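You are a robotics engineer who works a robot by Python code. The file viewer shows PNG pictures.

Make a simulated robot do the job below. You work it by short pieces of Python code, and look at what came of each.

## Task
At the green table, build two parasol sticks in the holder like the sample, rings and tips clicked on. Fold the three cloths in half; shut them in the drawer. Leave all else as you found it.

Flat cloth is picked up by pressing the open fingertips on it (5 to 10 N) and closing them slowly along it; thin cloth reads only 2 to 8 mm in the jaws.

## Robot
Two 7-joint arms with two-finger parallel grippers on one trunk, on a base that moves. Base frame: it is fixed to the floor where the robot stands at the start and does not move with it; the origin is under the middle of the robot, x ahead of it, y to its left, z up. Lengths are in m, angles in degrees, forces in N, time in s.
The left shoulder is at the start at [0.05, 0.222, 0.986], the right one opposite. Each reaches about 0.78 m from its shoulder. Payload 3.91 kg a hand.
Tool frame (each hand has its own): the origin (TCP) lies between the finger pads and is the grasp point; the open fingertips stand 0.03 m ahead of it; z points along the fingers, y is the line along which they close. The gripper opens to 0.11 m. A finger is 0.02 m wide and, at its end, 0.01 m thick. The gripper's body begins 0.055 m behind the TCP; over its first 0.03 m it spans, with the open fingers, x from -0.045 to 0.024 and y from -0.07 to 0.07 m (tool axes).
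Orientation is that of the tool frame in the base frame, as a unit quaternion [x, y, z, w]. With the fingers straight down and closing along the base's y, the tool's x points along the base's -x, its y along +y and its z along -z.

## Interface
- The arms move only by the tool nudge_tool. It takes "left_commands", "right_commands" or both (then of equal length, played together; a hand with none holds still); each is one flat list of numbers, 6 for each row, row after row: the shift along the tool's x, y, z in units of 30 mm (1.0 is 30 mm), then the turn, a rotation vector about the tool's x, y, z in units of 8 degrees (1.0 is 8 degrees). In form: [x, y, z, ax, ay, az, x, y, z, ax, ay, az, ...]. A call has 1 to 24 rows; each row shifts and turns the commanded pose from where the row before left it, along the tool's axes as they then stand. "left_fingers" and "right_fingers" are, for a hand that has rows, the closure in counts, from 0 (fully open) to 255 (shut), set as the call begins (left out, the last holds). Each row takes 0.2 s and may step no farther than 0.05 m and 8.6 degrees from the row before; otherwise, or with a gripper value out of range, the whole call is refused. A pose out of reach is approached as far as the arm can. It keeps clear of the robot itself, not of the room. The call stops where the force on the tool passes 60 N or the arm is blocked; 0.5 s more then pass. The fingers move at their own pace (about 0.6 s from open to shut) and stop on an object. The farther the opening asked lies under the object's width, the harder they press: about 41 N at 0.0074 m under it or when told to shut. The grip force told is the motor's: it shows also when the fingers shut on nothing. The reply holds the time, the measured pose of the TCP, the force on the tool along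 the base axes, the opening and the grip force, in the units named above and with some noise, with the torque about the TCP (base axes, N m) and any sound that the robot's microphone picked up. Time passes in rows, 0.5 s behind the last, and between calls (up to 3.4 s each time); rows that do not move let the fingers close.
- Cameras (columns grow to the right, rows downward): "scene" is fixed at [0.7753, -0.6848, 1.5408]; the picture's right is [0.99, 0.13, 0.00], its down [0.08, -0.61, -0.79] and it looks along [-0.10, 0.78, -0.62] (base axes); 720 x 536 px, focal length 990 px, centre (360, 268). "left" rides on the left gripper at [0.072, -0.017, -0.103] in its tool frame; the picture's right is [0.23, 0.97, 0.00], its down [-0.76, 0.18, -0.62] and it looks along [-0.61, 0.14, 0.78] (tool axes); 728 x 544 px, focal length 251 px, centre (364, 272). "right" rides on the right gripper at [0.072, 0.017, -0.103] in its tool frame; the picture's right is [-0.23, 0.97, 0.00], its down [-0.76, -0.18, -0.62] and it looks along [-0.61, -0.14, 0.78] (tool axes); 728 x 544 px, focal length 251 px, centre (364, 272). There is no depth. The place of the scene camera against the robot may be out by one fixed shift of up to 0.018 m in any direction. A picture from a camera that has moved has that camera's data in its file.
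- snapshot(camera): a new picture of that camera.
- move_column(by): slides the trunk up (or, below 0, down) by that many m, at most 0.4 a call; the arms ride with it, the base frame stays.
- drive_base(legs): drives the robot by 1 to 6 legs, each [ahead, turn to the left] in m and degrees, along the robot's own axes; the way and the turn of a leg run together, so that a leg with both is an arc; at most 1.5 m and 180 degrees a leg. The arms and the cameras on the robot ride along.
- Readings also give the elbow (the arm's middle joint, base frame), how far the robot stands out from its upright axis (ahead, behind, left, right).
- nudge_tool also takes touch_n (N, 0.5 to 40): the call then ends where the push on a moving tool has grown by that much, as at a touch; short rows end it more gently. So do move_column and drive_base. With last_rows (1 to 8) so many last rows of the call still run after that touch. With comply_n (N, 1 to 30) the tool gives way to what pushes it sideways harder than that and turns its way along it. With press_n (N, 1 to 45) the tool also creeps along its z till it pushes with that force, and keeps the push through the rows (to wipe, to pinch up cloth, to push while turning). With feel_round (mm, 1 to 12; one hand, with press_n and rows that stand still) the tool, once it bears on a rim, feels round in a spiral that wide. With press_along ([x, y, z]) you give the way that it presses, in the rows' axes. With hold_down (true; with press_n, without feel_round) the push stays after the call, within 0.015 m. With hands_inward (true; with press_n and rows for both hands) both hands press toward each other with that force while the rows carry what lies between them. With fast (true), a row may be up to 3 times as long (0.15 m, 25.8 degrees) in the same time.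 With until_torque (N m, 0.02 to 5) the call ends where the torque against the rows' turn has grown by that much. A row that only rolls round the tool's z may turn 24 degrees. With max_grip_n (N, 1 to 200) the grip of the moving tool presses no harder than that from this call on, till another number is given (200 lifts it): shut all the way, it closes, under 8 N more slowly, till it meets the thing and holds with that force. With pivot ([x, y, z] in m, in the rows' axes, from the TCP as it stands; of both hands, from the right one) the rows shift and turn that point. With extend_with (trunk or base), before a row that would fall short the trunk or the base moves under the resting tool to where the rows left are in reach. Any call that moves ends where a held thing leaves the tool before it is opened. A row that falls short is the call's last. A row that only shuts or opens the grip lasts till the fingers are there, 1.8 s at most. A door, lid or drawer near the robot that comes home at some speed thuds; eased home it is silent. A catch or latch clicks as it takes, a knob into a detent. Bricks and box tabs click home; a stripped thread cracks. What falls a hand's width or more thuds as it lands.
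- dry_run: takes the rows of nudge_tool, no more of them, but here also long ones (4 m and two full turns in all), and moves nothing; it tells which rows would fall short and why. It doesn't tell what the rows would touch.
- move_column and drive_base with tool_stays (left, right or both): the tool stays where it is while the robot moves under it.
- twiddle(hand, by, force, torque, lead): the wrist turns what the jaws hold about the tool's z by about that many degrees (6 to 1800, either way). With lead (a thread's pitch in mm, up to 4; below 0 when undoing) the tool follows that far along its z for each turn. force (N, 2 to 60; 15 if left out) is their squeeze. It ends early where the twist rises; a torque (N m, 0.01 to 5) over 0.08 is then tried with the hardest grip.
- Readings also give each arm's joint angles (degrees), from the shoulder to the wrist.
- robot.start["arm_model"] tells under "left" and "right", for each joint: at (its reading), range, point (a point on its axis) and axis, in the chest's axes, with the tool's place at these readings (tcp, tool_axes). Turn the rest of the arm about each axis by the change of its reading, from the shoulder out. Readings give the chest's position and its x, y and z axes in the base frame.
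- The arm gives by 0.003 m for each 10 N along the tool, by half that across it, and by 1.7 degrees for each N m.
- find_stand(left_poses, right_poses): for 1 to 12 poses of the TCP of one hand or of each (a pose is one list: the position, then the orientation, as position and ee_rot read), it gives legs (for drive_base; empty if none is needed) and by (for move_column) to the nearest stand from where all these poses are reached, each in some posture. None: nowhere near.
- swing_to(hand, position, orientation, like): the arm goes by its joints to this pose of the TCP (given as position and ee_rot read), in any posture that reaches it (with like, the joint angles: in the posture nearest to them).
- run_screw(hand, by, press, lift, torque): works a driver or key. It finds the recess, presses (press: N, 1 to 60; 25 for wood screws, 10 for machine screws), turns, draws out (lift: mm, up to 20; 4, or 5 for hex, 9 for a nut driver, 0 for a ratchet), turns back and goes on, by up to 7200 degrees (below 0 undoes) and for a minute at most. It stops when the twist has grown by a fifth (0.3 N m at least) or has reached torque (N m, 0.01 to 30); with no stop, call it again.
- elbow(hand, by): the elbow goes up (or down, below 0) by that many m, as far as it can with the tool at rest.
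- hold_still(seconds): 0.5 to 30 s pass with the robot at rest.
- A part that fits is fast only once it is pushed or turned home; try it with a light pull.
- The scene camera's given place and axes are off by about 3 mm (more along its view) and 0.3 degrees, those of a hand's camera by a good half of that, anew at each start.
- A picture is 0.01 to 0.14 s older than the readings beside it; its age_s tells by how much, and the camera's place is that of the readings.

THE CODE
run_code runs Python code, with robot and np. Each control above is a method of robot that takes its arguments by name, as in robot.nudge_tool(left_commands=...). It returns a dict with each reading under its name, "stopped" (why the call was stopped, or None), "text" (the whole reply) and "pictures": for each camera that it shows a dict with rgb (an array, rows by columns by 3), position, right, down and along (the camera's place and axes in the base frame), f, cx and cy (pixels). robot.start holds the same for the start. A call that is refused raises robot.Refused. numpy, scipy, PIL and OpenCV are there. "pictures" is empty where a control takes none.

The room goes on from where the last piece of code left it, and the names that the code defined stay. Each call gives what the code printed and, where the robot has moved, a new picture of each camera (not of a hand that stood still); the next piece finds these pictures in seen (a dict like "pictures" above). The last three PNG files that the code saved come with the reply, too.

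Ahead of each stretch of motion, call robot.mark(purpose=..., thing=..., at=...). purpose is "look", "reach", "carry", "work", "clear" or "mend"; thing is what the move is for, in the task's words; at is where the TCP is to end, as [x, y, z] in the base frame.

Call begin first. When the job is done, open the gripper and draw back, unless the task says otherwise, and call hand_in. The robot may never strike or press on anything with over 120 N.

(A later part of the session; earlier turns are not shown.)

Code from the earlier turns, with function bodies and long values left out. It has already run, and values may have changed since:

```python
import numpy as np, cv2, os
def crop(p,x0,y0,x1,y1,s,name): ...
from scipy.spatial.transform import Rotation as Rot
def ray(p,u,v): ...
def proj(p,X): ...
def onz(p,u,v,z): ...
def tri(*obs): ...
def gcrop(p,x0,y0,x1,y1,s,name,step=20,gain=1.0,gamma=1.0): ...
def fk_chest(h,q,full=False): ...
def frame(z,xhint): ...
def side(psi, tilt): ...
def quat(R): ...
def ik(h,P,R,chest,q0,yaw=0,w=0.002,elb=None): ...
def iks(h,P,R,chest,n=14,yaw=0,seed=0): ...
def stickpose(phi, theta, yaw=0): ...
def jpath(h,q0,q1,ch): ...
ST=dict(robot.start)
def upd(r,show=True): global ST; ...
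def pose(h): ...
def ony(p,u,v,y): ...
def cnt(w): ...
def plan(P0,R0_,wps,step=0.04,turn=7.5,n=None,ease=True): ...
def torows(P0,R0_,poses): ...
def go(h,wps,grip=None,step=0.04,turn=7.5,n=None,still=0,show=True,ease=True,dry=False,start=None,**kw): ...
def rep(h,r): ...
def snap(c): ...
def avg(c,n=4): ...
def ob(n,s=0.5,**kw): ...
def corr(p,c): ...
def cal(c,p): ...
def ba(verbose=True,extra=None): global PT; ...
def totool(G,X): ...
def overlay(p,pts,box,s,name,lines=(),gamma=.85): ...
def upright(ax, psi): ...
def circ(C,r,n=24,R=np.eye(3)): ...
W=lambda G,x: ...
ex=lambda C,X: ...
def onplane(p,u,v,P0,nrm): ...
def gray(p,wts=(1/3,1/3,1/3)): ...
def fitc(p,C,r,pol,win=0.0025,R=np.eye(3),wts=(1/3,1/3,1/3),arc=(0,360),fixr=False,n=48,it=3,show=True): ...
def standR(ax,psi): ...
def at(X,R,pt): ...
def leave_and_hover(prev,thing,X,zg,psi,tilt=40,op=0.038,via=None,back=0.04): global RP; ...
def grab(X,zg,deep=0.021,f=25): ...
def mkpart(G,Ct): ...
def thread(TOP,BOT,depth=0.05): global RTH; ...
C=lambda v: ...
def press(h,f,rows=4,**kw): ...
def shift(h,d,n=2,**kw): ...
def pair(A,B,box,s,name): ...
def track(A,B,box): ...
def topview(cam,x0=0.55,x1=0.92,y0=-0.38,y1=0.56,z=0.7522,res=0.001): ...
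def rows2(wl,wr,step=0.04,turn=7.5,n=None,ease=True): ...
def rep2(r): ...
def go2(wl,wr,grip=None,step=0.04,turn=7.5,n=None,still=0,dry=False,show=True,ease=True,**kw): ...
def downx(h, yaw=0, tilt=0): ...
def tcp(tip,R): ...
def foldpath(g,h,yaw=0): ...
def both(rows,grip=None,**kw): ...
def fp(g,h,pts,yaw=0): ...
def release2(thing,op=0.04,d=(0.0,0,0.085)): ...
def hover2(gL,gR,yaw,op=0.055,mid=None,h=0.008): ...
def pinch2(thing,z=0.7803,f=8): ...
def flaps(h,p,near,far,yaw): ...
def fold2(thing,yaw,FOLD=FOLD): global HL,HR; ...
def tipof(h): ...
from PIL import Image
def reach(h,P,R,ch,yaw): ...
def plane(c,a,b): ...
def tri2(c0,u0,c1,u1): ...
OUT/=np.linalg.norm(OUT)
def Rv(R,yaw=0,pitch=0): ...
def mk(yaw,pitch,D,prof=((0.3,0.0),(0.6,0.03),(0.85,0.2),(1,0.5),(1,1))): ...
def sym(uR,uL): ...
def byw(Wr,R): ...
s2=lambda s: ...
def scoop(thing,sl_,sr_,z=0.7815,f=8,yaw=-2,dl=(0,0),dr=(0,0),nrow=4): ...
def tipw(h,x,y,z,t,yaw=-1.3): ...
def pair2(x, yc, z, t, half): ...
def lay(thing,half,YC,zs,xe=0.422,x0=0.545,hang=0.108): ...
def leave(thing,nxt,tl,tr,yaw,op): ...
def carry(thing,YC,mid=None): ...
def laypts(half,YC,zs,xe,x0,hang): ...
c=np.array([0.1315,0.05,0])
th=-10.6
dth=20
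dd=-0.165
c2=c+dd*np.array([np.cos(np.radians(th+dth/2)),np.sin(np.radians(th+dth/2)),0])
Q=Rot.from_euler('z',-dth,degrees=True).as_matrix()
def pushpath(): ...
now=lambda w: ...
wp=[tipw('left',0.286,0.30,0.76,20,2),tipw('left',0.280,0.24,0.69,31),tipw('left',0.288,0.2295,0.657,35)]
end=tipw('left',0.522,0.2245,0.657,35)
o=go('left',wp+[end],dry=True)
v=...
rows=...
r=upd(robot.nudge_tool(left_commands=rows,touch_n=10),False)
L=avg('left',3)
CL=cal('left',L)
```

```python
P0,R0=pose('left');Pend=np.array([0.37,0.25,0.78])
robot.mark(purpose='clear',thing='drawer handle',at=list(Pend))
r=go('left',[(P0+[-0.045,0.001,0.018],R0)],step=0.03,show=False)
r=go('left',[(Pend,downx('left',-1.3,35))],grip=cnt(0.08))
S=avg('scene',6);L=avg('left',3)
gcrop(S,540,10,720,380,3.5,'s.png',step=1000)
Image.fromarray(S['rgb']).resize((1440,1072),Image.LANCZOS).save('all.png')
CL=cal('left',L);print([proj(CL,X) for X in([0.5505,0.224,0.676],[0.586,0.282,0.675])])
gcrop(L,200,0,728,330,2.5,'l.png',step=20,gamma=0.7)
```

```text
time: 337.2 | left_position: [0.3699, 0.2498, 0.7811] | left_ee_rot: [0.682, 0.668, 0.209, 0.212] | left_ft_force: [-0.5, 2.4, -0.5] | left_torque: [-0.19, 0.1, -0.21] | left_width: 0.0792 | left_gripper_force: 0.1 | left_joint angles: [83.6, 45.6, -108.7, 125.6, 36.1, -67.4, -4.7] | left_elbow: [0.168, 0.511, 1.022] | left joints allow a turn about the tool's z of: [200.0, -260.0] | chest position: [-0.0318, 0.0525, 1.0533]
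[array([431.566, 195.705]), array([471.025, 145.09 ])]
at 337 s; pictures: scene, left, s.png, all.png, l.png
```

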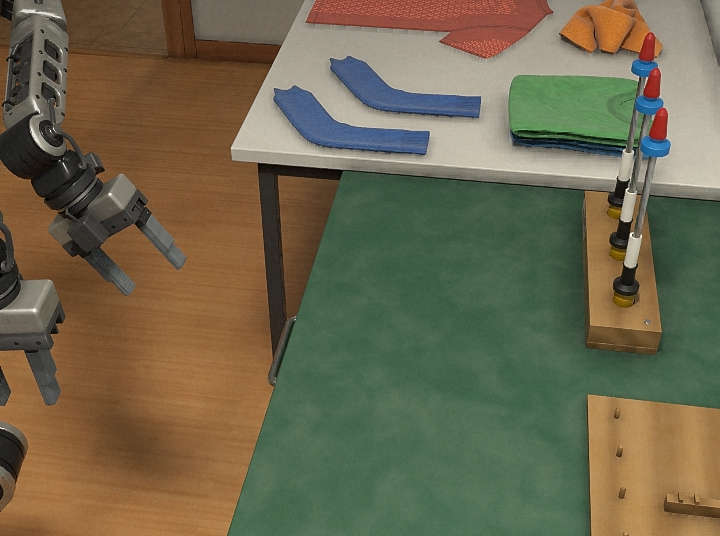

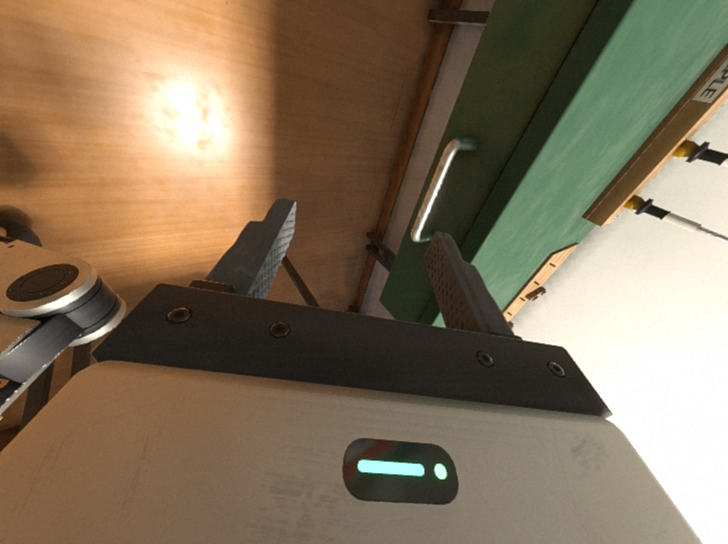

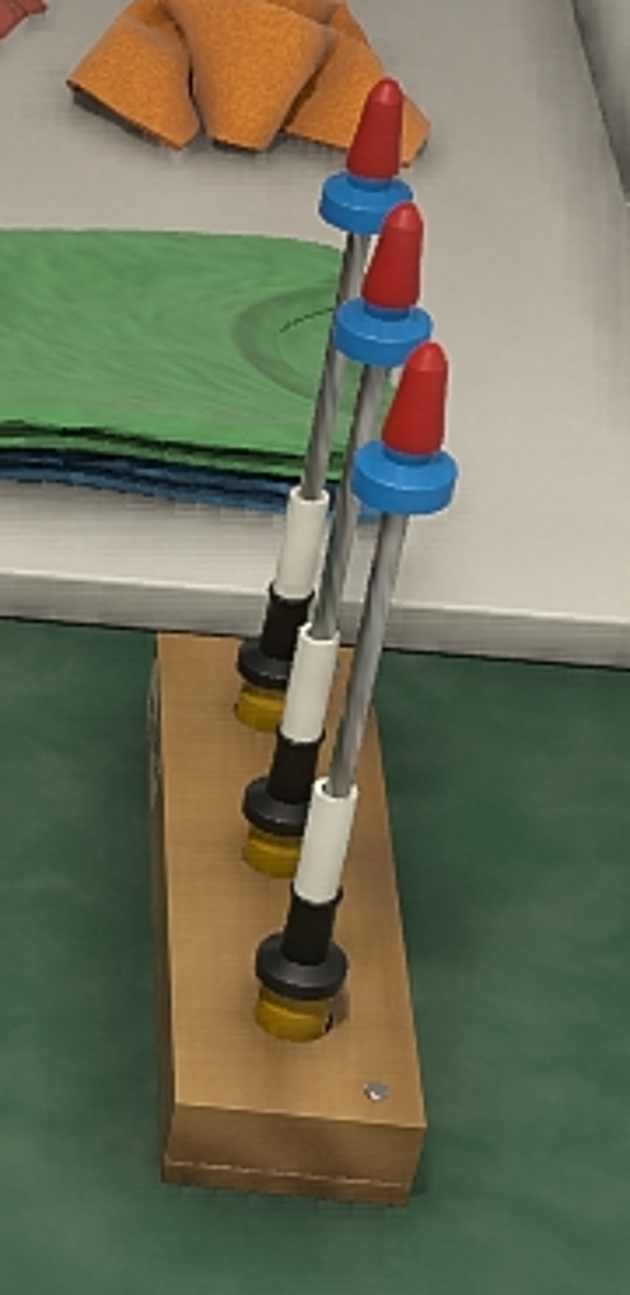

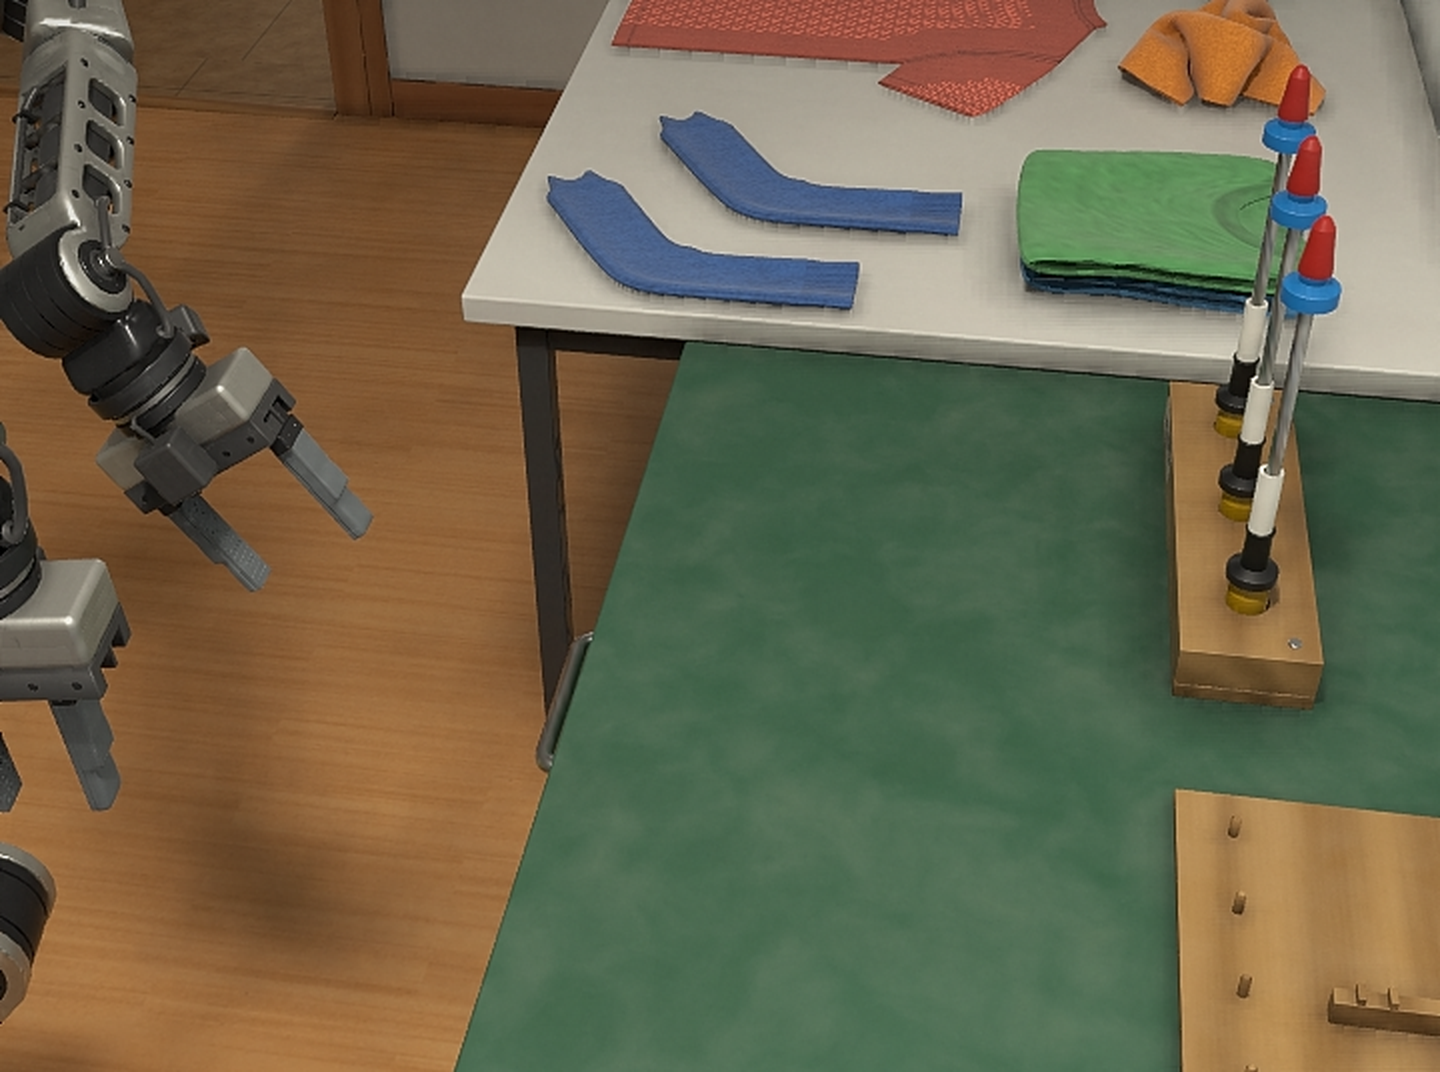

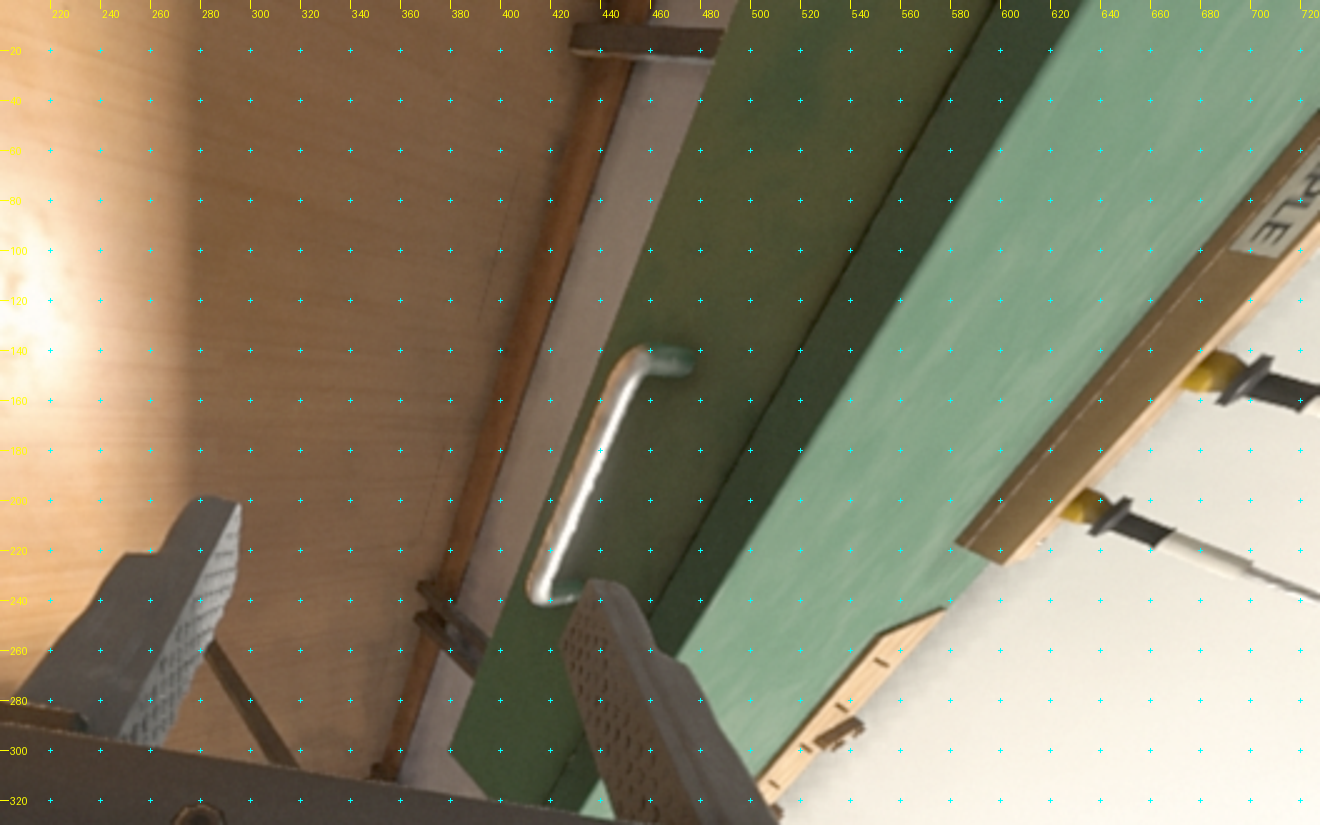

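Request:
hand_in()

```text
Handed in.
```

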